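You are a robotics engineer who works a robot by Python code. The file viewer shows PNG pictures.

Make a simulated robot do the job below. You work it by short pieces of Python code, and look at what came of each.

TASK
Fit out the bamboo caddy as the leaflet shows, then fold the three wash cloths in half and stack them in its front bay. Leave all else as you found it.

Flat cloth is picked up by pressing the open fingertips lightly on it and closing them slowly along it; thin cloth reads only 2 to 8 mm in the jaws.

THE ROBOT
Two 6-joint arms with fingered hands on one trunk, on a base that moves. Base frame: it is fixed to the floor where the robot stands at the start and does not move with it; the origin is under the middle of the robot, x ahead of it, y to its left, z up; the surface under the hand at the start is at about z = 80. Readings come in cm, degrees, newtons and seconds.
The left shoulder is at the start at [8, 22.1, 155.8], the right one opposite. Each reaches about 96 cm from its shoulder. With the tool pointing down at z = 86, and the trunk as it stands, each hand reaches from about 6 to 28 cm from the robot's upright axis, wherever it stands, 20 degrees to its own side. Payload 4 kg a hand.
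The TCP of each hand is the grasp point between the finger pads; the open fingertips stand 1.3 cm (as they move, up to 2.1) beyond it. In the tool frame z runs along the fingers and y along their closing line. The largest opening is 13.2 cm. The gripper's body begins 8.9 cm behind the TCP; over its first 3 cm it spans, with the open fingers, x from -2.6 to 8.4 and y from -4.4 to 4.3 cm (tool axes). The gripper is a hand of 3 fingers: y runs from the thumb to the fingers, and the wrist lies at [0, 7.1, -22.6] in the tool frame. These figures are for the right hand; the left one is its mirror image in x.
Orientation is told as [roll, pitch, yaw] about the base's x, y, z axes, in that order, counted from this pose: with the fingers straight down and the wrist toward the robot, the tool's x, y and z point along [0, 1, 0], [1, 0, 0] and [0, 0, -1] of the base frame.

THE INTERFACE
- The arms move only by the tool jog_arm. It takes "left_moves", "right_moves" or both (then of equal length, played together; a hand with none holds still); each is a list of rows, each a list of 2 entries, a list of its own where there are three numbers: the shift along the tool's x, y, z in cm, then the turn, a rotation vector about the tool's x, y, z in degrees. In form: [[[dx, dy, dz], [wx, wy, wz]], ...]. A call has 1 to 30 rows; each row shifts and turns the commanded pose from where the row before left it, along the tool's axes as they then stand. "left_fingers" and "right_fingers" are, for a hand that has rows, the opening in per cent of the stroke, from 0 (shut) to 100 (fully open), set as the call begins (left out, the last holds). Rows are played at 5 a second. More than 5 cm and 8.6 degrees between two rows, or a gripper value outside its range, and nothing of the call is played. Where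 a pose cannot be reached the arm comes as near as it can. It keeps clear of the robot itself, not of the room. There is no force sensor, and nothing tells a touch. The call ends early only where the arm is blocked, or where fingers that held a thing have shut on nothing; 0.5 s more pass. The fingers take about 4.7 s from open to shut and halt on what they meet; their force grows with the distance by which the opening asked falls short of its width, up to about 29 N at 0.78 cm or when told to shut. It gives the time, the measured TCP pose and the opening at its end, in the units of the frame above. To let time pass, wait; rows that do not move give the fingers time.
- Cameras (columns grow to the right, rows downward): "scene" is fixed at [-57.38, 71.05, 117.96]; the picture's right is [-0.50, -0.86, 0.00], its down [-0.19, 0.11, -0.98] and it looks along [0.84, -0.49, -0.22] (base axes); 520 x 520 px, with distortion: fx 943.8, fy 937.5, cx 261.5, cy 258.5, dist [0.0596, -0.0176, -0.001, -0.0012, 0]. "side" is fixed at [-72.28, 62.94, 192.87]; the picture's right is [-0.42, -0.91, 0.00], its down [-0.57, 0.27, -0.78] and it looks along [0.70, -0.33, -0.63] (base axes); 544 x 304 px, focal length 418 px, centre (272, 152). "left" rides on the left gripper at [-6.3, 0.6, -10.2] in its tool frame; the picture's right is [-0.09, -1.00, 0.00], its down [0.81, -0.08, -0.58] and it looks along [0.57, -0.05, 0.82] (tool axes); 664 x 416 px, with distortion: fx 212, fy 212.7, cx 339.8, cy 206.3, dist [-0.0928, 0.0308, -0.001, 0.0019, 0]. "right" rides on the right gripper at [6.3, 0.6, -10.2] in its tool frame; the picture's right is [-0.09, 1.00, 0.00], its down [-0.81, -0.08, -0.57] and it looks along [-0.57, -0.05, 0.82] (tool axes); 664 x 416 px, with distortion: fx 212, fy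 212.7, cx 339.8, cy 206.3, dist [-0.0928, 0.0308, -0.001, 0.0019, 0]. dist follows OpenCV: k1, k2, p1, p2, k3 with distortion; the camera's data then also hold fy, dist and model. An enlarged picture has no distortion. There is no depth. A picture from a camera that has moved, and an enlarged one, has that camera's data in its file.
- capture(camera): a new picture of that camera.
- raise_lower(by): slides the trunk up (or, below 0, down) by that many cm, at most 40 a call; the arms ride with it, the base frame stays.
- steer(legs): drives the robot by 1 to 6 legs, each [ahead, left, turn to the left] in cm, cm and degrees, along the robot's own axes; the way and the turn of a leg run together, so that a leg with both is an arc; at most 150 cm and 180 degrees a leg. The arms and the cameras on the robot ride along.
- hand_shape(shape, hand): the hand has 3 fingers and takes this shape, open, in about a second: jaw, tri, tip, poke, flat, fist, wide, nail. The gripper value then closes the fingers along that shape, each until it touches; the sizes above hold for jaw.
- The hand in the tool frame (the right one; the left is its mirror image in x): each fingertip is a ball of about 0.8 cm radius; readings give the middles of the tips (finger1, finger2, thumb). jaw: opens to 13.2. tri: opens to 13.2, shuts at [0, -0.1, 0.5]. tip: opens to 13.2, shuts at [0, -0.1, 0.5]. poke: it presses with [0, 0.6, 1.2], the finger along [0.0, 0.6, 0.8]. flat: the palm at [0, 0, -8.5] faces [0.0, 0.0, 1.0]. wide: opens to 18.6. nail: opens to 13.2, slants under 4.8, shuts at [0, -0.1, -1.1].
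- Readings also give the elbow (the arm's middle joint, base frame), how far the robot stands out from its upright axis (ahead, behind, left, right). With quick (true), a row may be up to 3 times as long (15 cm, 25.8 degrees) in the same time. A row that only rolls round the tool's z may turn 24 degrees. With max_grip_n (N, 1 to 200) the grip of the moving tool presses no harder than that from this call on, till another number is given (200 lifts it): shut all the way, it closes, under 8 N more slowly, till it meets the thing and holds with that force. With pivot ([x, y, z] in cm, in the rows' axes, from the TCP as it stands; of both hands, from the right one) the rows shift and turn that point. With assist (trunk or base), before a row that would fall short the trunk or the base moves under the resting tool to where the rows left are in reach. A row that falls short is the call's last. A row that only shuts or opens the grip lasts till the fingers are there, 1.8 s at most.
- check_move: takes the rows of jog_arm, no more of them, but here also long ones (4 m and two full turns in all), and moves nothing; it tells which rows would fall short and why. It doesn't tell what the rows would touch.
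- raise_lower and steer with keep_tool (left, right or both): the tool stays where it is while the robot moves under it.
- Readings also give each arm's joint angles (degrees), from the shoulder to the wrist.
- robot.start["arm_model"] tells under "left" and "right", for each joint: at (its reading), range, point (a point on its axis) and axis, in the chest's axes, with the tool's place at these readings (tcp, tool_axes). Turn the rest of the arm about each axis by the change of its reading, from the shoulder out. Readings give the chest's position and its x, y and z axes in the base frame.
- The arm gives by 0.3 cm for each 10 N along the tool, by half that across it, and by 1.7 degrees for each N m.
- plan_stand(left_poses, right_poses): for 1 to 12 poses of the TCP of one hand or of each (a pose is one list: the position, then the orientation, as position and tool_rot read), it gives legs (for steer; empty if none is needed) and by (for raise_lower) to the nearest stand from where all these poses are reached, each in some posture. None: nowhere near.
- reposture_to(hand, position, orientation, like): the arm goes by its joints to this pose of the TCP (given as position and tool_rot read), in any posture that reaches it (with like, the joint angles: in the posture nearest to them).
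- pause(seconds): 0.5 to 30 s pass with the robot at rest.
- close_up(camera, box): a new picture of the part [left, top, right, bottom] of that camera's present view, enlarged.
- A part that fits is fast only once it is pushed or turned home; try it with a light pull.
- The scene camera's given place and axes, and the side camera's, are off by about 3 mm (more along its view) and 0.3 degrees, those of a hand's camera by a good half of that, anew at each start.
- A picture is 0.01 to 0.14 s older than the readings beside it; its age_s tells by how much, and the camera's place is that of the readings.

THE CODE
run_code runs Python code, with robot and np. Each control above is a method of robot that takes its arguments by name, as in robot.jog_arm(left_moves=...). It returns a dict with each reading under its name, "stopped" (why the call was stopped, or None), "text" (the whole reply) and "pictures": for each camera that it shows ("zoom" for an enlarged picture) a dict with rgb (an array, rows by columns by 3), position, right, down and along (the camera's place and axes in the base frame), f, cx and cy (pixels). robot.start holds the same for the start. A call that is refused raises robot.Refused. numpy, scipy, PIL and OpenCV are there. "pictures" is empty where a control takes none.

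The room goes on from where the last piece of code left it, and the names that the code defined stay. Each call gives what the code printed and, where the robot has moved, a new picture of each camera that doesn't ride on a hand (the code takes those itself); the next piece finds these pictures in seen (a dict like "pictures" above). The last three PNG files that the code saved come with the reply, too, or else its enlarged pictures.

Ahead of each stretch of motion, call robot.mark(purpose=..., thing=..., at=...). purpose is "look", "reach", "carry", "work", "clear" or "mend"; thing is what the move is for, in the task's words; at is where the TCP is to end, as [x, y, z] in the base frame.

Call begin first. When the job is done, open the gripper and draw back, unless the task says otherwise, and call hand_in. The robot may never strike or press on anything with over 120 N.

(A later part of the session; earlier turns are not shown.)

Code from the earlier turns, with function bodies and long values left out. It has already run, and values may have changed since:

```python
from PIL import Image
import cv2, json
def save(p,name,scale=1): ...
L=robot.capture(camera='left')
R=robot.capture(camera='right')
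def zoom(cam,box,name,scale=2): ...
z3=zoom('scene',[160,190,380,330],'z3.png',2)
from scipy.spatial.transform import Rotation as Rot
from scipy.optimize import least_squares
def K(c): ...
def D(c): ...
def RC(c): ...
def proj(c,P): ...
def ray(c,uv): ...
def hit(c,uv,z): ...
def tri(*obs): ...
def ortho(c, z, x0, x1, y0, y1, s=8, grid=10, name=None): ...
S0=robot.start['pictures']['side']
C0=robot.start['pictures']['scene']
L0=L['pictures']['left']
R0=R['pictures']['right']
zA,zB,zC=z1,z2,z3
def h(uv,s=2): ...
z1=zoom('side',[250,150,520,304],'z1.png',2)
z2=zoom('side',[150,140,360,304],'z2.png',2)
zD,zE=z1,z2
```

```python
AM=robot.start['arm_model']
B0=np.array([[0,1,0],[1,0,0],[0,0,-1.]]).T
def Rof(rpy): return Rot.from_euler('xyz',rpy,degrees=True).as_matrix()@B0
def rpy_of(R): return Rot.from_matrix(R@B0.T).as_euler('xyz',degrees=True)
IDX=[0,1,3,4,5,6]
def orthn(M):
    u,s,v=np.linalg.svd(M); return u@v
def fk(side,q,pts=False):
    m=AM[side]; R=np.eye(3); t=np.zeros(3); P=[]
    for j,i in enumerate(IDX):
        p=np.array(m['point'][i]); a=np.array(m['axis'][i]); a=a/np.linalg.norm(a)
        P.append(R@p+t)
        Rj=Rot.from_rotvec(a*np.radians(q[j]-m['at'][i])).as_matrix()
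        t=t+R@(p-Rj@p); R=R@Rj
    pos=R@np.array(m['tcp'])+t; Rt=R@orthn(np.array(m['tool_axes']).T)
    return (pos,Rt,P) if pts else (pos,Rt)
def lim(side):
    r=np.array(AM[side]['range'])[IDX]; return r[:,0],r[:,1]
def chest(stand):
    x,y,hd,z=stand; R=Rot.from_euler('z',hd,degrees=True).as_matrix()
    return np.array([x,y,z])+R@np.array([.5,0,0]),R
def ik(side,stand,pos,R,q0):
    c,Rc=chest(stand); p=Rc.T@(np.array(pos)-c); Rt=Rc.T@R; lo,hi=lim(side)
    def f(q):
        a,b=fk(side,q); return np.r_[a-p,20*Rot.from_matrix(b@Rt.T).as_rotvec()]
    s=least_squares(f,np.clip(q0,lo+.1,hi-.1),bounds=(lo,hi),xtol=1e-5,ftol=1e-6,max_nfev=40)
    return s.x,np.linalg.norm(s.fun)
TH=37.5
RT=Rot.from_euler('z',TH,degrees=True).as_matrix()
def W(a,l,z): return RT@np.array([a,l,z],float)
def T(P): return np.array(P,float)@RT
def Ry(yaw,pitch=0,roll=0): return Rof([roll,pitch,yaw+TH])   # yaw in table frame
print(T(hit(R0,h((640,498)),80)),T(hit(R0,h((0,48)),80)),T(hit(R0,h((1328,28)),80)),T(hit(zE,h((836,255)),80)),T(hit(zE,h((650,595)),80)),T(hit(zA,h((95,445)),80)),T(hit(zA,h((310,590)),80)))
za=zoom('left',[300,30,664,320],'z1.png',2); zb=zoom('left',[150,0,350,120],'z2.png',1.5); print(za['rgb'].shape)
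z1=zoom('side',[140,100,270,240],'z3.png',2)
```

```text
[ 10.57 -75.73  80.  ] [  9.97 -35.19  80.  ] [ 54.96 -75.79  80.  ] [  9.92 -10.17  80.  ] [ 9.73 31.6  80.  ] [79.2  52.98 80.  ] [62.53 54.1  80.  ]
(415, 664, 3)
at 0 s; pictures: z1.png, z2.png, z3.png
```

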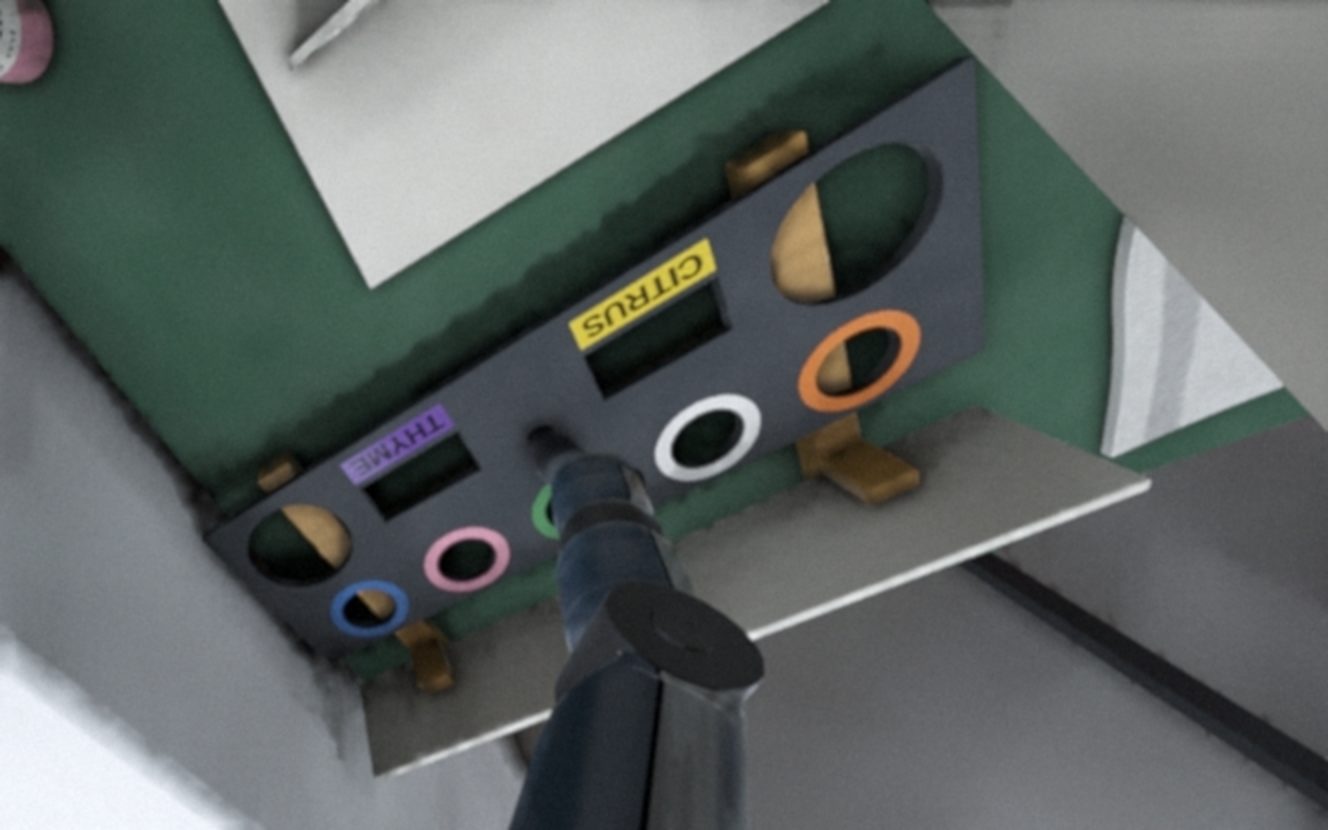

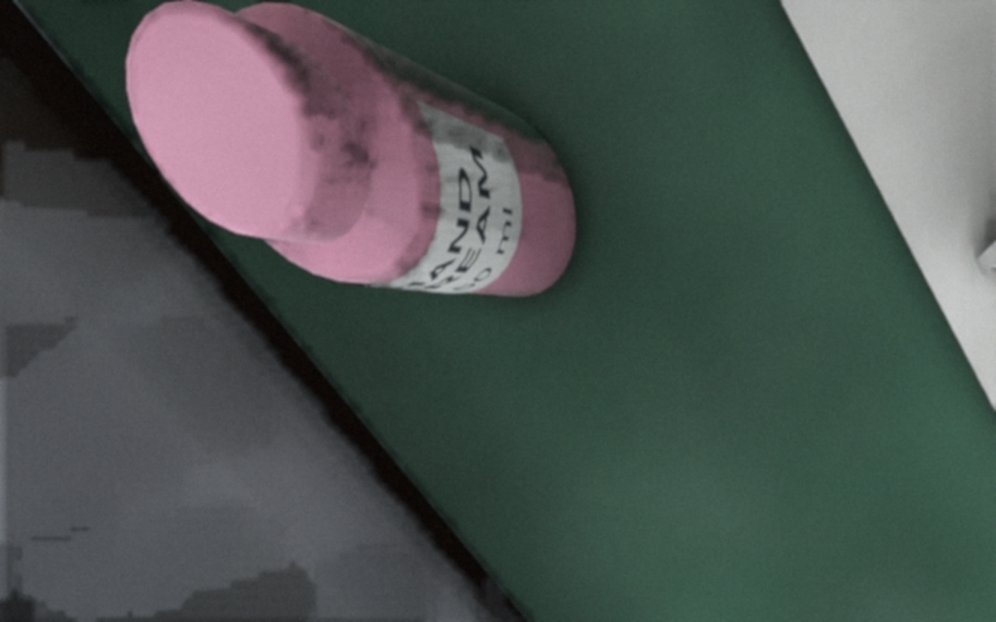

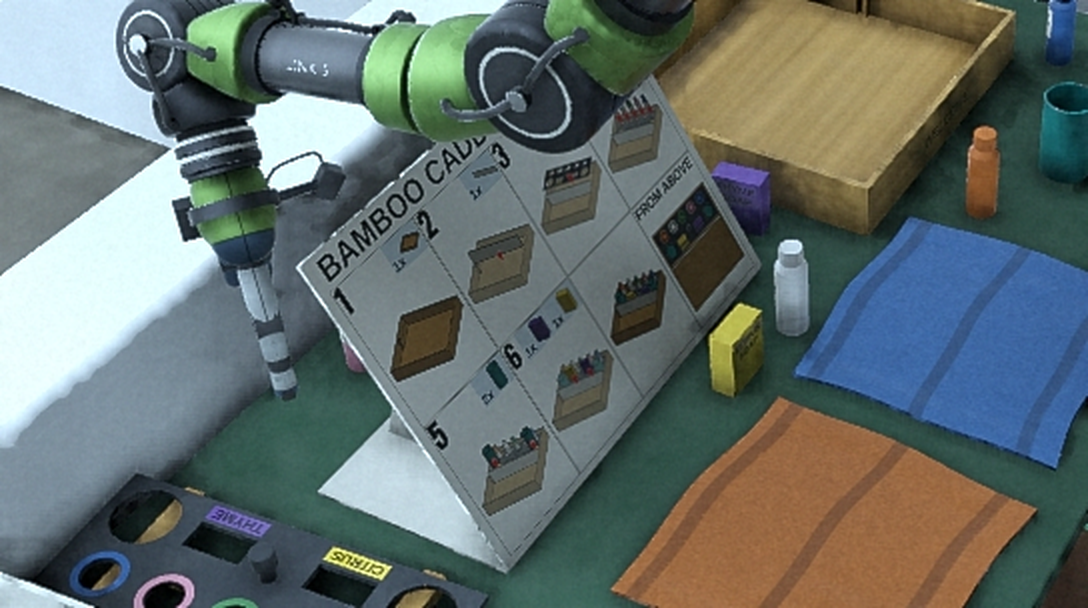

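```python
zF=z1
bl=hit(zF,h((505,572)),80); br=hit(zF,h((762,268)),80); print(T(bl),T(br))
e=(br-bl)/np.linalg.norm(br-bl)
def hitplane(c,uv,p,n):
    d=ray(c,uv); return c['position']+d*((p-c['position'])@n)/(d@n)
print('TL',T(hitplane(zF,h((296,264)),bl,e)),'TR',T(hitplane(C0,(121,128),br,e)))
print('foot',T(hit(zF,h((318,491)),80)))
print('pink',T(hit(zb,h((215,118),1.5),89.8)),T(hit(zb,h((505,205),1.5),80)))
print('parapet',*[T(x) for x in tri((S0,(246,51)),(C0,(200,157)))[:1]])
print('purple',T(hit(zB,h((273,421)),87)),'yellow',T(hit(zF,h((735,320)),87)), 'white',T(hit(zB,h((342,525)),89.8)),'orange',T(hit(zB,h((616,368)),89.8)),'cup',T(hit(zB,h((734,316)),89)),T(hit(zB,h((858,267)),89)),'blue',T([69.08,-29.64,89.98]))
for n,uv in [('cad nf',(451,443)),('ff',(657,198)),('fb',(293,100)),('rib1',(434,149)),('rib2',(448,153))]: print(n,T(hit(zB,h(uv),86.5)))
print(T(hit(zB,h((449,511)),80)))
print('div',T([35.72,83.88,87.74]),T([10.97,61.24,87.79]),'knob',T([31.93,63.88,83.53]))
def st(a,l,hd,z): p=W(a,l,0); return (p[0],p[1],hd+TH,z)
def test(side,stand,a,l,z,yaw):
    best=None
    c,Rc=chest(stand); p=Rc.T@(W(a,l,z)-c); sg=1 if side=='left' else -1
    az=np.degrees(np.arctan2(p[1]-22*sg,p[0]-7.5)); rel=(yaw+TH-stand[2]-az+180)%360-180
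    q,e=ik(side,stand,W(a,l,z),Ry(yaw),[sg*az,40,50,0,-80,sg*rel])
    return q.round(0),round(e,1),T(Rc@fk(side,q,True)[2][2]+c).round(0)
for zc in (155.7,145,135):
  S=st(4,-14,0,zc); print('z',zc)
  for nm,a,l,z,yaws in [('div',62.7,43.4,86.5,(95,-85)),('divup',62.7,43.4,115,(95,-85)),('slot',59,-46,86.5,(0,180)),('plate',66,-46,86.5,(0,-90,90,180))]:
    for y in yaws: print(nm,y,test('left',S,a,l,z,y))
```

```text
[48.34 22.11 80.  ] [ 48.53 -19.99  80.  ]
TL [ 63.34  22.18 106.41] TR [ 63.45 -19.92 107.31]
foot [67.3  22.23 80.  ]
pink [74.2   8.31 89.8 ] [74.29  8.25 80.  ]
parapet [ 82.29 -76.68  97.31]
purple [ 53.18 -24.57  87.  ] yellow [43.   -5.77 87.  ] white [ 41.97 -14.05  89.8 ] orange [ 33.4  -37.55  89.8 ] cup [ 28.92 -48.18  89.  ] [ 23.23 -58.17  89.  ] blue [ 36.76 -65.57  89.98]
cad nf [ 41.54 -28.62  86.5 ]
ff [ 41.33 -63.67  86.5 ]
fb [ 73.75 -63.56  86.5 ]
rib1 [ 59.98 -62.1   86.5 ]
rib2 [ 58.71 -62.08  86.5 ]
[ 41.87 -29.13  80.  ]
div [79.4  44.8  87.74] [45.98 41.91 87.79] knob [64.22 31.24 83.53]
z 155.7
div 95 (array([ 40.,  47.,  12.,  32., -74.,  42.]), np.float64(6.0), array([ 35.,  27., 133.]))
div -85 (array([ 29.,  45.,  12., -51., -47., -81.]), np.float64(2.2), array([ 37.,  22., 132.]))
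divup 95 (array([  40.,   58.,   34.,   36., -115.,   65.]), np.float64(2.0), array([ 38.,  30., 139.]))
divup -85 (array([  29.,   37.,   75.,  -36.,  -93., -122.]), np.float64(0.0), array([ 34.,  20., 128.]))
slot 0 (array([-46.,  49.,  12.,  28., -70.,  34.]), np.float64(12.4), array([ 34., -14., 134.]))
slot 180 (array([-53.,  47.,  12., -56., -33., -86.]), np.float64(7.8), array([ 30., -16., 133.]))
plate 0 (array([-43.,  51.,  12.,  26., -67.,  30.]), np.float64(15.6), array([ 35., -13., 135.]))
plate -90 (array([-48.,  51.,  12., -26., -67., -30.]), np.float64(15.6), array([ 33., -15., 135.]))
plate 90 (array([-42.,  48.,  12.,  59., -28.,  86.]), np.float64(10.9), array([ 34., -12., 133.]))
plate 180 (array([-48.,  48.,  12., -59., -28., -86.]), np.float64(10.9), array([ 32., -14., 133.]))
z 145
div 95 (array([ 40.,  55.,  12.,  32., -89.,  48.]), np.float64(1.9), array([ 37.,  29., 127.]))
div -85 (array([  29.,   36.,   47.,  -39.,  -69., -104.]), np.float64(0.0), array([ 34.,  20., 117.]))
divup 95 (array([  40.,   82.,    2.,   34., -115.,   61.]), np.float64(3.7), array([ 41.,  32., 144.]))
divup -85 (array([  29.,   44.,   82.,  -37., -104., -130.]), np.float64(0.0), array([ 37.,  22., 121.]))
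slot 0 (array([-45.,  57.,  12.,  27., -82.,  38.]), np.float64(8.3), array([ 36., -16., 128.]))
slot 180 (array([ -53.,   55.,   12.,  -45.,  -44., -100.]), np.float64(3.0), array([ 32., -18., 127.]))
plate 0 (array([-42.,  58.,  12.,  26., -79.,  34.]), np.float64(11.6), array([ 37., -15., 128.]))
plate -90 (array([-48.,  58.,  12., -25., -79., -34.]), np.float64(11.6), array([ 35., -17., 128.]))
plate 90 (array([-42.,  55.,  12.,  47., -37., 101.]), np.float64(6.1), array([ 37., -14., 127.]))
plate 180 (array([ -48.,   55.,   12.,  -46.,  -37., -101.]), np.float64(6.1), array([ 34., -17., 127.]))
z 135
div 95 (array([  40.,   51.,   35.,   34., -109.,   60.]), np.float64(0.0), array([ 36.,  28., 115.]))
div -85 (array([  29.,   34.,   67.,  -36.,  -84., -116.]), np.float64(0.0), array([ 33.,  20., 106.]))
divup 95 (array([  39.,   90.,    2.,   36., -115.,   70.]), np.float64(5.2), array([ 41.,  32., 139.]))
divup -85 (array([  29.,   53.,   83.,  -39., -112., -137.]), np.float64(0.0), array([ 40.,  24., 115.]))
slot 0 (array([-45.,  65.,  12.,  28., -94.,  42.]), np.float64(5.6), array([ 37., -17., 122.]))
slot 180 (array([ -54.,   60.,   19.,  -37.,  -58., -112.]), np.float64(0.0), array([ 32., -20., 120.]))
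plate 0 (array([-42.,  65.,  12.,  26., -89.,  38.]), np.float64(8.9), array([ 39., -16., 123.]))
plate -90 (array([-48.,  65.,  12., -25., -89., -38.]), np.float64(8.9), array([ 36., -19., 123.]))
plate 90 (array([-41.,  63.,  12.,  39., -48., 111.]), np.float64(2.9), array([ 38., -15., 122.]))
plate 180 (array([ -49.,   63.,   12.,  -39.,  -48., -111.]), np.float64(2.8), array([ 35., -18., 122.]))
at 0 s; pictures: none, as the robot has not moved
```

```python
from scipy.spatial.transform import Slerp
from scipy.interpolate import PchipInterpolator
ST={'r':robot.start}
CMD={s:[np.array(robot.start[s+'_position'],float),Rof([0,0,0])] for s in ('left','right')}
def hand_spheres(side,w):
    m=1 if side=='right' else -1; S=[]
    for t in np.linspace(0,1,8):
        y=(w/2+.8)*t+3.0*(1-t)+ (1.0*np.sin(np.pi*t)); z=-8.5*(1-t)+.5*t; r=1.3-.5*t
        S+=[(1.2,y,z,r),(-1.2,y,z,r),(0,-y,z,r)]
    S+=[(0,0,-11,4.2),(0,0,-14,4.5),(0,2.5,-17.5,4.5),(0,7.1,-22.6,5.5),(7*m,.6,-11.3,2.4),(6*m,0,-15,2)]
    return np.array(S)
def draw(c,P,name=None,scale=2,rad=None,col=(255,0,0),im=None,lines=None):
    if im is None: im=cv2.resize(np.array(c['rgb']).astype('uint8'),None,fx=scale,fy=scale,interpolation=cv2.INTER_CUBIC)
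    f=lambda p: tuple(np.round(((proj(c,p)+.5)*scale-.5)*8).astype(int).tolist())
    for i,p in enumerate(P):
        uv=proj(c,p)
        if not np.all(np.isfinite(uv)) or abs(uv).max()>5000: continue
        r=2 if rad is None else rad[i]*c['f']*scale/((p-c['position'])@c['along'])
        cv2.circle(im,f(p),int(r*8),col,1,cv2.LINE_AA,3)
    for a,b in (lines or []):
        pts=[np.array(a)+(np.array(b)-np.array(a))*t for t in np.linspace(0,1,25)]
        for p,q in zip(pts[:-1],pts[1:]):
            uv=proj(c,[p,q])
            if np.all(np.isfinite(uv)) and abs(uv).max()<3000: cv2.line(im,f(p),f(q),col,1,cv2.LINE_AA,3)
    if name: Image.fromarray(im).save(name)
    return im
z1=zoom('scene',[340,10,520,210],'z1.png',2)
S=hand_spheres('right',13.2); draw(z1,S[:,:3]@CMD['right'][1].T+CMD['right'][0],'z2.png',rad=S[:,3])
z3=zoom('left',[120,120,540,416],'z3.png',2)
```

```text
at 0 s; pictures: z1.png, z2.png, z3.png
```

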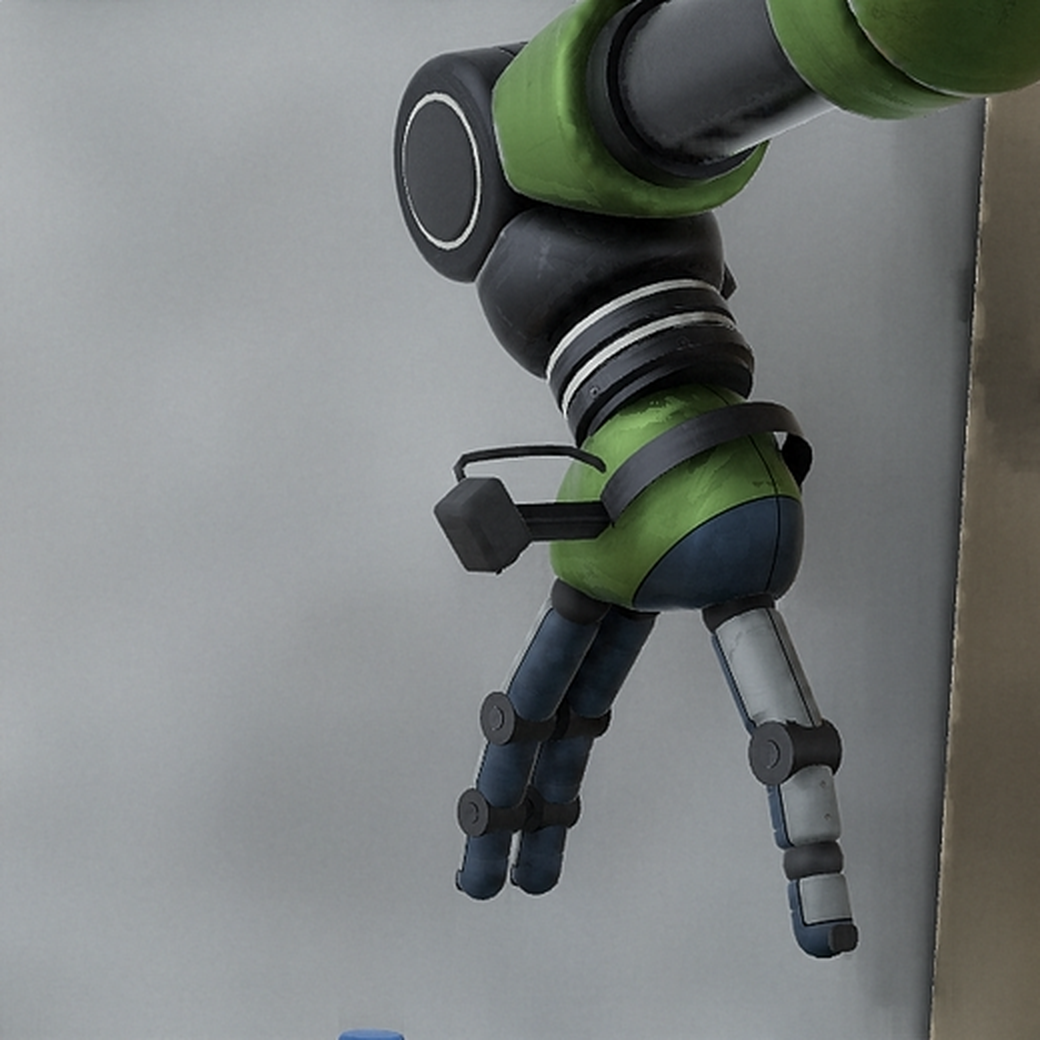

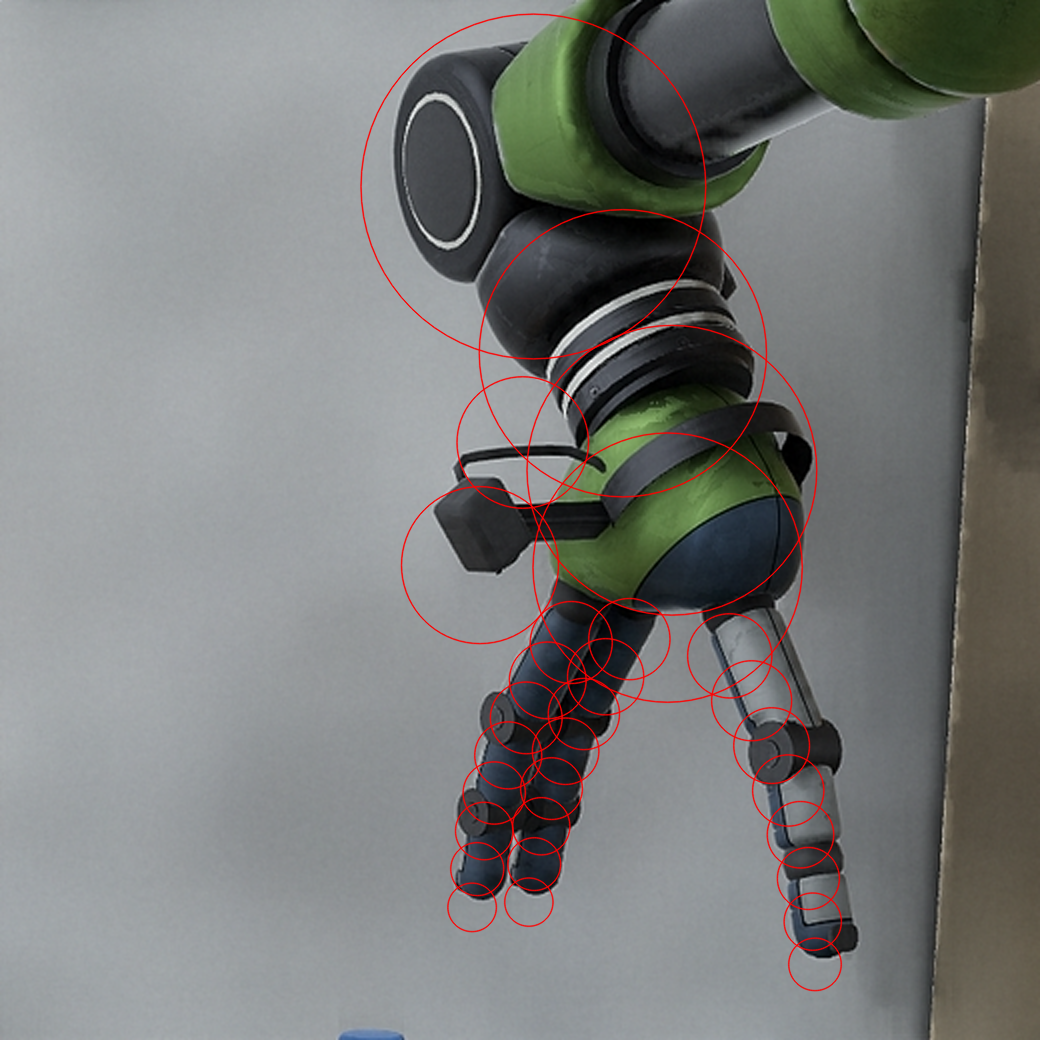

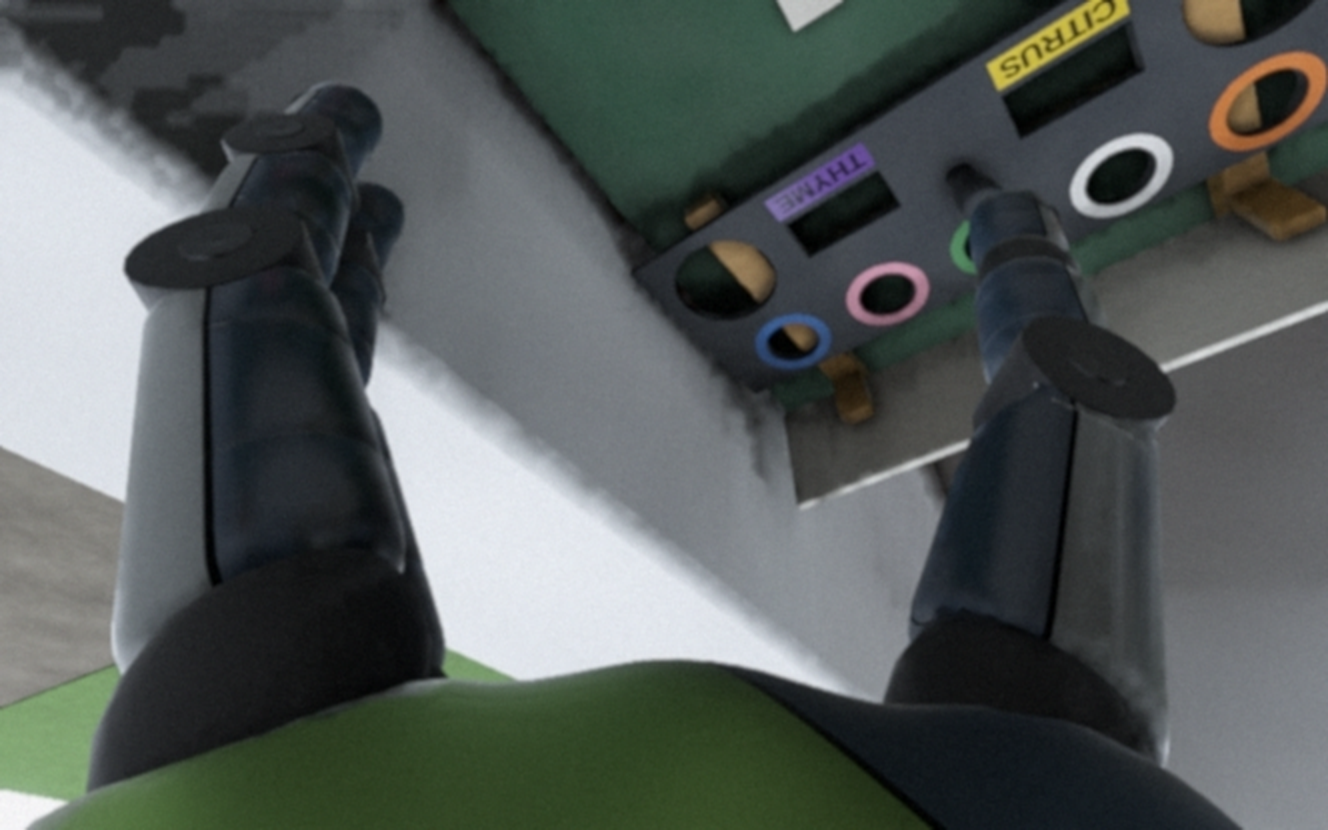

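```python
def upd(r):
    ST['r']=r; return r
def stand_now():
    r=ST['r']; x,y,hd=r['robot x, y, heading']; A=np.array(r['chest axes']); hd=np.degrees(np.arctan2(A[0][1],A[0][0])); c=np.array(r['chest position'])
    return (c[0]-.5*np.cos(np.radians(hd)),c[1]-.5*np.sin(np.radians(hd)),hd,c[2])
def qnow(side): return np.array(ST['r'][side+'_joint angles'])[IDX]
def meas(side): r=ST['r']; return np.array(r[side+'_position'],float),Rof(r[side+'_tool_rot'])
def tf(p,R):
    e=Rot.from_matrix(RT.T@R@B0.T).as_euler('xyz',degrees=True); return np.r_[T(p),e[2],e[1],e[0]]
def show(*sides):
    r=ST['r']
    for s in sides or ('left','right'):
        print(s,'meas',tf(*meas(s)),'cmd',tf(*CMD[s]),'w',r[s+'_grip_width'],'q',qnow(s))
    s=stand_now(); print('t',r['time'],'stopped',r['stopped'],'stand',T([s[0],s[1],s[3]]),round(s[2]-TH,2))
def pose(w):
    w=list(w)+[0]*(6-len(w)); return W(*w[:3]),Ry(w[3],w[4],w[5])
def path(side,wps,v=4.0,wv=8.0,ease=True,start=None,r=4.0):
    # polyline with rounded corners through waypoints (a,l,z,yaw[,pitch,roll]); yaw is unwrapped by the caller
    w0=tf(*(start or CMD[side])); P=[np.array(list(w)+[0]*(6-len(w)),float) for w in wps]
    w0[3]+=360*np.round((P[0][3]-w0[3])/360); P=[w0]+P
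    dist=lambda a,b: max(np.linalg.norm((a-b)[:3])/v,np.linalg.norm((a-b)[3:])/wv,1e-6)
    Q=[P[0]]
    for i in range(1,len(P)-1):
        a,b,c=P[i-1:i+2]; la=max(np.linalg.norm((a-b)[:3]),1e-6); lc=max(np.linalg.norm((c-b)[:3]),1e-6)
        rr=r[i-1] if hasattr(r,'__len__') else r
        p0=b+(a-b)*min(.45,rr/la); p1=b+(c-b)*min(.45,rr/lc)
        Q+=[(1-t)**2*p0+2*t*(1-t)*b+t*t*p1 for t in np.linspace(0,1,9)]
    Q.append(P[-1]); Q=np.array(Q)
    s=np.r_[0,np.cumsum([dist(a,b) for a,b in zip(Q[:-1],Q[1:])])]
    n=int(np.ceil(s[-1]+(2 if ease and s[-1]>1.2 else 0)))
    wt=np.ones(n)
    if ease and n>=4: wt[[0,-1]]=.35; wt[[1,-2]]=.7
    ss=np.cumsum(wt)/wt.sum()*s[-1]
    return [pose([np.interp(x,s,Q[:,k]) for k in range(6)]) for x in ss]
def rows_of(start,poses):
    p,R=start; rows=[]
    for p2,R2 in poses:
        rows.append([(R.T@(p2-p)).round(4).tolist(),Rot.from_matrix(R.T@R2).as_rotvec(degrees=True).round(4).tolist()]); p,R=p2,R2
    return rows
def box(lo,hi): return ('b',np.array(lo,float),np.array(hi,float))
def cyl(a,l,r,z): return box((a-r,l-r,80),(a+r,l+r,z))
OBS={'parapet':box((81.5,-100,0),(100,200,99)),'wall':box((5,-100,0),(100,-77,250)),'table':box((10,-76,76),(80,54,80)),
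 'leaflet':('l',),'cadF':box((41.4,-63.7,80),(42.2,-28.7,86.5)),'cadB':box((73,-63.7,80),(73.8,-28.7,86.5)),'cadL':box((41.4,-29.5,80),(73.8,-28.7,86.5)),'cadR':box((41.4,-63.7,80),(73.8,-62.9,86.5)),
 'pink':cyl(74.2,8.3,1.6,90),'white':cyl(42,-14,1.6,90),'orange':cyl(33.4,-37.5,1.6,90),'blue':cyl(36.8,-65.6,1.6,90),'cup1':cyl(28.9,-48.2,2.7,89),'cup2':cyl(23.2,-58.2,2.7,89),'yellow':cyl(43,-5.8,2.5,87),'purple':cyl(53.2,-24.6,2.5,87)}
def odist(o,P):
    if o[0]=='l':
        o0=np.array([48.4,1.05,80]); e=np.array([15,0,27.]); Lh=np.linalg.norm(e); e/=Lh; n=np.array([-e[2],0,e[0]])
        Q=np.stack([(P-o0)@e,P[:,1]-o0[1],(P-o0)@n],1); lo=np.array([0,-21.1,-.5]); hi=np.array([Lh,21.1,0])
    else: Q=P; lo,hi=o[1:]
    return np.linalg.norm(np.maximum(0,np.maximum(lo-Q,Q-hi)),axis=1)
def body(side,stand,q,p,R,w,load=None):
    c,Rc=chest(stand); J=[Rc@x+c for x in fk(side,q,True)[2]]
    S=hand_spheres(side,w)
    if load is not None: S=np.r_[S,load]
    P=list(S[:,:3]@R.T+p); rad=list(S[:,3])
    for t in np.linspace(0,1,8):
        P+=[J[1]+(J[2]-J[1])*t,J[3]+(J[4]-J[3])*t]; rad+=[5.5,4.5]
    P+=[J[2],(J[2]+J[3])/2]; rad+=[6.5,5.5]
    return T(np.array(P)),np.array(rad)
def dry(side,poses,w=5,stand=None,q=None,load=None,skip=(),verbose=False,thr=4):
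    stand=stand or stand_now(); q=qnow(side) if q is None else q; lo,hi=lim(side); best={}; worst=0; mm=(999,0,0); dq=0
    for i,(p,R) in enumerate(poses):
        q2,e=ik(side,stand,p,R,q); dq=max(dq,abs(q2-q).max()) if i else dq; q=q2; worst=max(worst,e); mg=np.minimum(q-lo,hi-q)
        if mg.min()<mm[0]: mm=(round(float(mg.min()),1),int(mg.argmin()),i)
        P,rad=body(side,stand,q,p,R,w,load)
        for k,o in OBS.items():
            if k in skip: continue
            d=odist(o,P)-rad
            if d.min()<best.get(k,(99,))[0]: best[k]=(round(float(d.min()),1),i,int(d.argmin()))
        if verbose: print(i,tf(p,R),q.round(0),round(e,2))
    print(side,'n',len(poses),'ikerr %.2f'%worst,'margin',mm,'maxdq %.0f'%dq,'qend',q.round(0),{k:v for k,v in best.items() if v[0]<thr})
    return q
def go(left=None,right=None,lf=None,rf=None,**kw):
    n=max(len(left or []),len(right or [])); ps={'left':left,'right':right}
    for s in ps:
        if ps[s]: ps[s]=list(ps[s])+[ps[s][-1]]*(n-len(ps[s]))
    for k in range(0,n,30):
        a=dict(kw)
        for s,f in (('left',lf),('right',rf)):
            if ps[s]:
                a[s+'_moves']=rows_of(CMD[s],ps[s][k:k+30])
                if f is not None and k==0: a[s+'_fingers']=float(f)
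        r=upd(robot.jog_arm(**a))
        for s in ps:
            if ps[s]: CMD[s]=list(ps[s][k:k+30][-1])
        if r['stopped']:
            print('STOPPED',r['text'])
            for s in ps:
                if ps[s]: CMD[s]=list(meas(s))
            return r
    return r
def mark(purpose,thing,w): robot.mark(purpose=purpose,thing=thing,at=W(*w[:3]).round(1).tolist())
def pc(w): return 100*w/13.2
PICS={}
def snap(side,name,save_as=None,scale=2):
    c=robot.capture(camera=side)['pictures'][side]; c=dict(c); c['cam']=side
    if side in CMD: c['tool']=meas(side)
    PICS[name]=c
    if save_as: save(c,save_as,scale)
    return c
show()
pl=path('left',[(72,30,99,-45),(66,41,101,-80),(62.7,43.4,98,-85)])
dry('left',pl,w=11,verbose=True)
print(robot.check_move(left_moves=rows_of(CMD['left'],pl))['text'])
dry('left',path('left',[(62.7,43.4,86,-85)],start=pl[-1]),q=np.array([20,30,50,-30,-80,-110]))
```

```text
left meas [ 71.23  20.14  95.58 -37.5    0.    -0.1 ] cmd [ 71.23  20.14  95.58 -37.5    0.     0.  ] w 13.18 q [  40.9   32.5   50.8  -27.1 -113.   -44.9]
right meas [ 27.26 -63.02  95.53 -37.5    0.1    0.  ] cmd [ 27.26 -63.02  95.53 -37.5    0.     0.  ] w 13.18 q [  11.    40.9   35.7   -7.8 -115.7  -11.9]
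t 0.0 stopped None stand [  0.06   0.09 155.74] -37.5
0 [ 71.33  21.41  96.02 -38.46   0.     0.  ] [  42.   33.   50.  -28. -112.  -47.] 0.0
1 [ 71.53  23.94  96.9  -40.39   0.     0.  ] [  44.   33.   51.  -30. -111.  -51.] 0.0
2 [ 71.73  27.57  98.14 -43.45   0.     0.  ] [  48.   34.   52.  -33. -109.  -58.] 0.0
3 [ 71.1   31.17  99.14 -49.72   0.     0.  ] [  51.   32.   57.  -37. -106.  -68.] 0.0
4 [ 69.87  33.9   99.71 -57.4    0.     0.  ] [  53.   29.   62.  -39. -102.  -78.] 0.0
5 [ 68.56  36.31 100.15 -65.09   0.     0.  ] [ 56.  26.  68. -40. -97. -88.] 0.0
6 [ 67.2   38.74 100.53 -72.77   0.     0.  ] [ 59.  24.  72. -40. -92. -97.] 0.0
7 [ 65.33  41.34 100.22 -80.43   0.     0.  ] [  63.   21.   76.  -39.  -86. -107.] 0.0
8 [ 63.58  42.76  98.8  -83.67   0.     0.  ] [  65.   19.   77.  -37.  -81. -110.] 0.0
9 [ 62.7  43.4  98.  -85.    0.    0. ] [  66.   18.   77.  -37.  -79. -112.] 0.0
left n 10 ikerr 0.00 margin (3.0, 4, 0) maxdq 10 qend [  66.   18.   77.  -37.  -79. -112.] {'parapet': (3.5, 2, 18), 'leaflet': (1.3, 0, 28)}
every row is in reach
left fingertips at the last pose, as now bent (base frame): [[27.3, 66.3, 97.6], [29.1, 67.9, 97.6], [18.1, 78.1, 97.7]]
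left n 5 ikerr 0.00 margin (37.7, 4, 0) maxdq 9 qend [ 66.  23.  49. -42. -61. -96.] {}
at 0 s; pictures: scene, side
```

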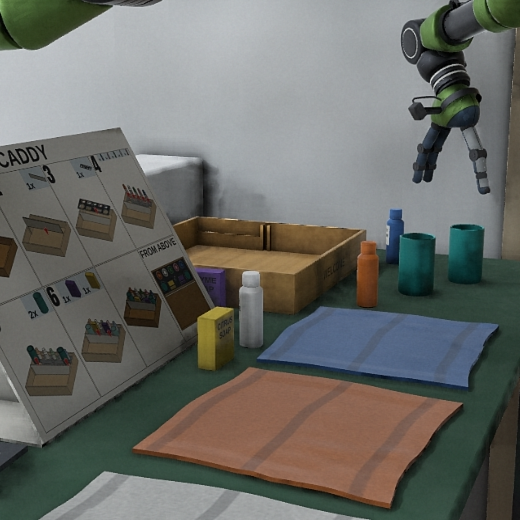

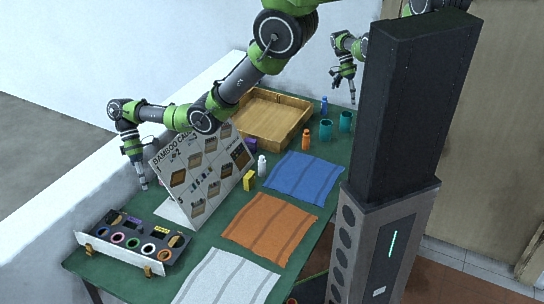

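```python
import time
SIZE={'left':(664,416),'right':(664,416),'scene':(520,520),'side':(544,304)}
def mosaic(cam,name,k=3,bx=None,save_as=None):
    base=robot.capture(camera=cam)['pictures'][cam]; Wd,Ht=SIZE[cam]; bx=bx or (0,0,Wd,Ht)
    tw,th=Wd/k,Ht/k; nx=int(np.ceil((bx[2]-bx[0])/(tw*.9)-.111)); ny=int(np.ceil((bx[3]-bx[1])/(th*.9)-.111))
    xs=np.linspace(bx[0],bx[2]-tw,nx) if nx>1 else [min(max(0,(bx[0]+bx[2]-tw)/2),Wd-tw)]
    ys=np.linspace(bx[1],bx[3]-th,ny) if ny>1 else [min(max(0,(bx[1]+bx[3]-th)/2),Ht-th)]
    tiles=[robot.close_up(camera=cam,box=[float(x),float(y),float(x+tw),float(y+th)])['pictures']['zoom'] for y in ys for x in xs]
    f=base['f']*k
    ex=np.array([[(-t['cx'])/t['f'],(-t['cy'])/t['f'],(t['rgb'].shape[1]-1-t['cx'])/t['f'],(t['rgb'].shape[0]-1-t['cy'])/t['f']] for t in tiles])
    x0,y0=ex[:,0].min(),ex[:,1].min(); x1,y1=ex[:,2].max(),ex[:,3].max()
    w,hh=int((x1-x0)*f),int((y1-y0)*f); cx,cy=-x0*f,-y0*f
    acc=np.zeros((hh,w,3),'float32'); wt=np.zeros((hh,w),'float32')
    for t in tiles:
        s=f/t['f']; M=np.array([[s,0,cx-s*t['cx']],[0,s,cy-s*t['cy']]]); H,Wt=t['rgb'].shape[:2]
        m=np.minimum.outer(np.minimum(np.arange(H),np.arange(H)[::-1]),np.minimum(np.arange(Wt),np.arange(Wt)[::-1])).astype('float32').clip(0,25)
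        m=cv2.warpAffine(m,M,(w,hh)); acc+=cv2.warpAffine(np.array(t['rgb'],'float32'),M,(w,hh),flags=cv2.INTER_CUBIC,borderMode=cv2.BORDER_REPLICATE)*m[...,None]; wt+=m
    c={k2:np.array(tiles[0][k2]) for k2 in ('position','right','down','along')}
    c.update(rgb=(acc/np.maximum(wt,1e-3)[...,None]).clip(0,255).astype('uint8'),f=f,cx=cx,cy=cy,cam=cam,base=base)
    if cam in CMD: c['tool']=meas(cam)
    assert max(abs(np.array(t['along'])-c['along']).max() for t in tiles)<1e-6
    PICS[name]=c
    if save_as:
        im=Image.fromarray(c['rgb']); im.save(save_as)
    return c
t0=time.time()
c=mosaic('left','L0',3,(180,0,664,330),'m1.png'); print(c['rgb'].shape,time.time()-t0, c['position'],c['base']['position'])
c=mosaic('right','R0',3,(0,0,664,270),'m2.png'); print(c['rgb'].shape,time.time()-t0)
c=mosaic('side','S0',4,(50,10,400,304),'m3.png'); print(c['rgb'].shape,time.time()-t0)
c=mosaic('scene','C0',3,(0,60,520,520)); print(c['rgb'].shape,time.time()-t0)
```

```text
(1057, 1543, 3) 4.933333396911621 [ 44.78  53.06 105.8 ] [ 44.78  53.06 105.8 ]
(868, 2091, 3) 11.447726249694824
(1174, 1398, 3) 16.773227214813232
(1383, 1558, 3) 21.931095361709595
at 0 s; pictures: m1.png, m3.png
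```

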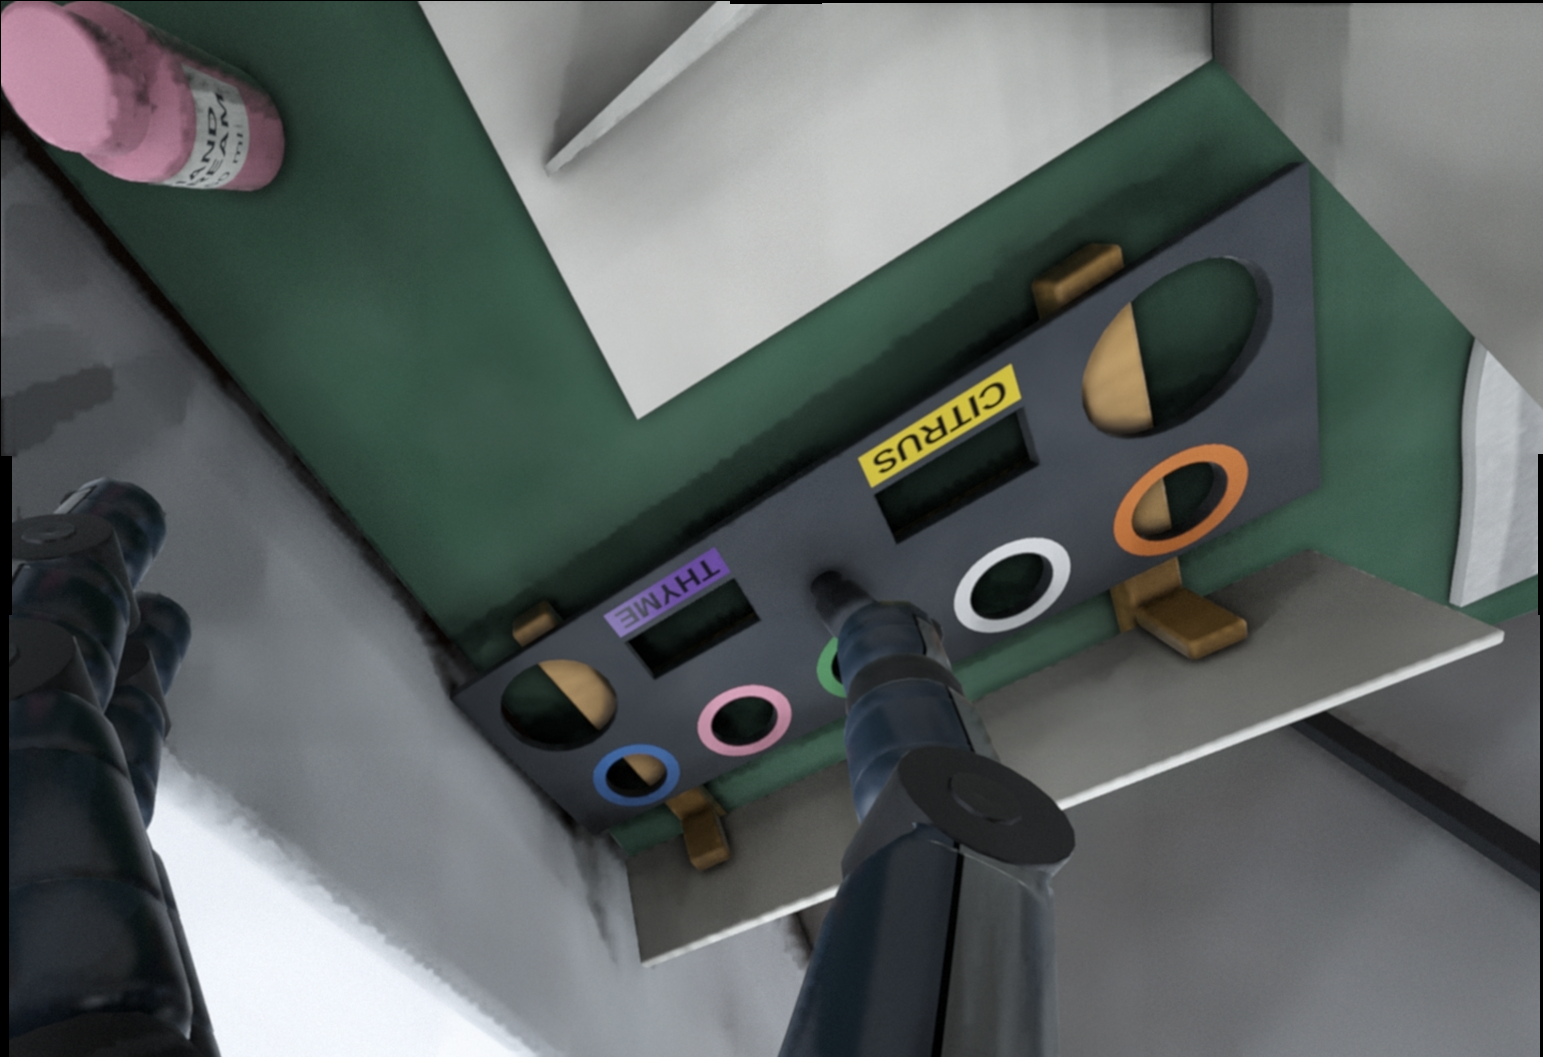

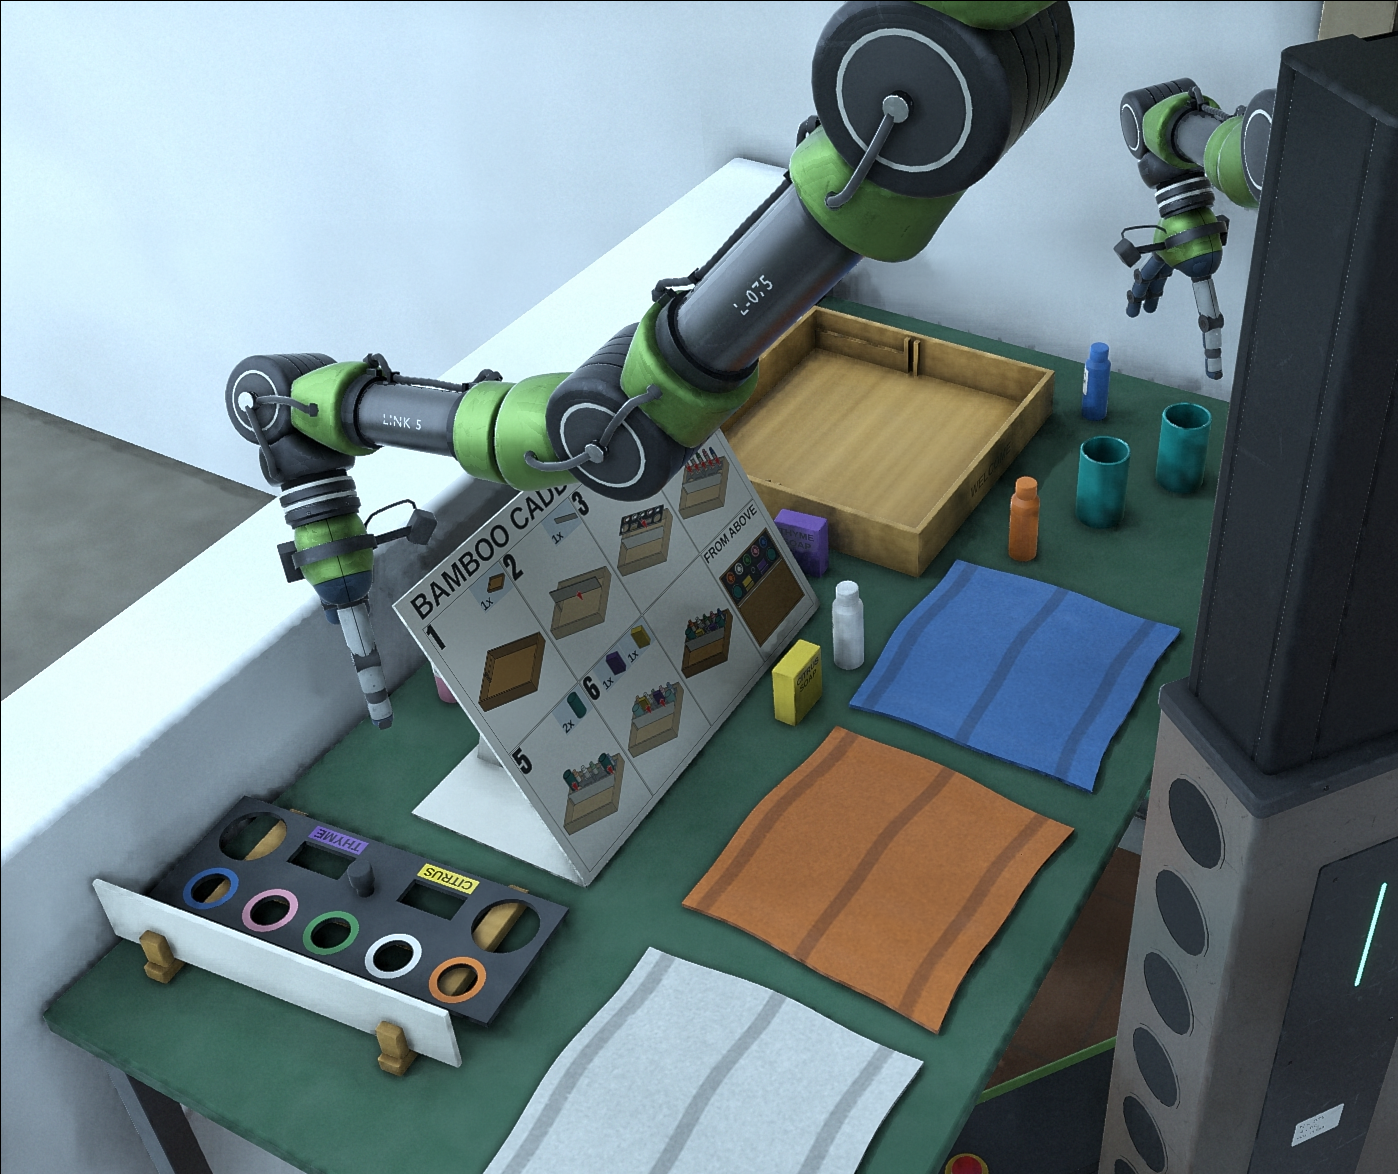

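```python
mark('reach','divider',(62.7,43.4,86.3))
pl=path('left',[(72,30,99,-45),(66,40,101,-76)])
dry('left',pl,w=11)
go(left=pl,lf=40); show('left')
c=mosaic('left','L1',3,(60,0,664,360),'m1.png'); print(c['rgb'].shape)
print(ST['r']['left_fingertips'])
```

```text
left n 9 ikerr 0.00 margin (3.0, 4, 0) maxdq 10 qend [  61.   22.   76.  -40.  -90. -102.] {'parapet': (3.5, 2, 18), 'leaflet': (1.2, 0, 28)}
left meas [ 65.92  40.02 101.08 -76.2   -0.1   -0.2 ] cmd [ 66.  40. 101. -76.   0.   0.] w 5.22 q [  61.    21.9   76.9  -39.2  -90.6 -103. ]
t 3.1 stopped None stand [  0.01   0.16 155.74] -37.5
(1158, 1920, 3)
[[-1.23, 3.39, 0.54], [1.24, 3.41, 0.53], [0.01, -3.48, 0.36]]
at 3 s; pictures: scene, side, m1.png
```

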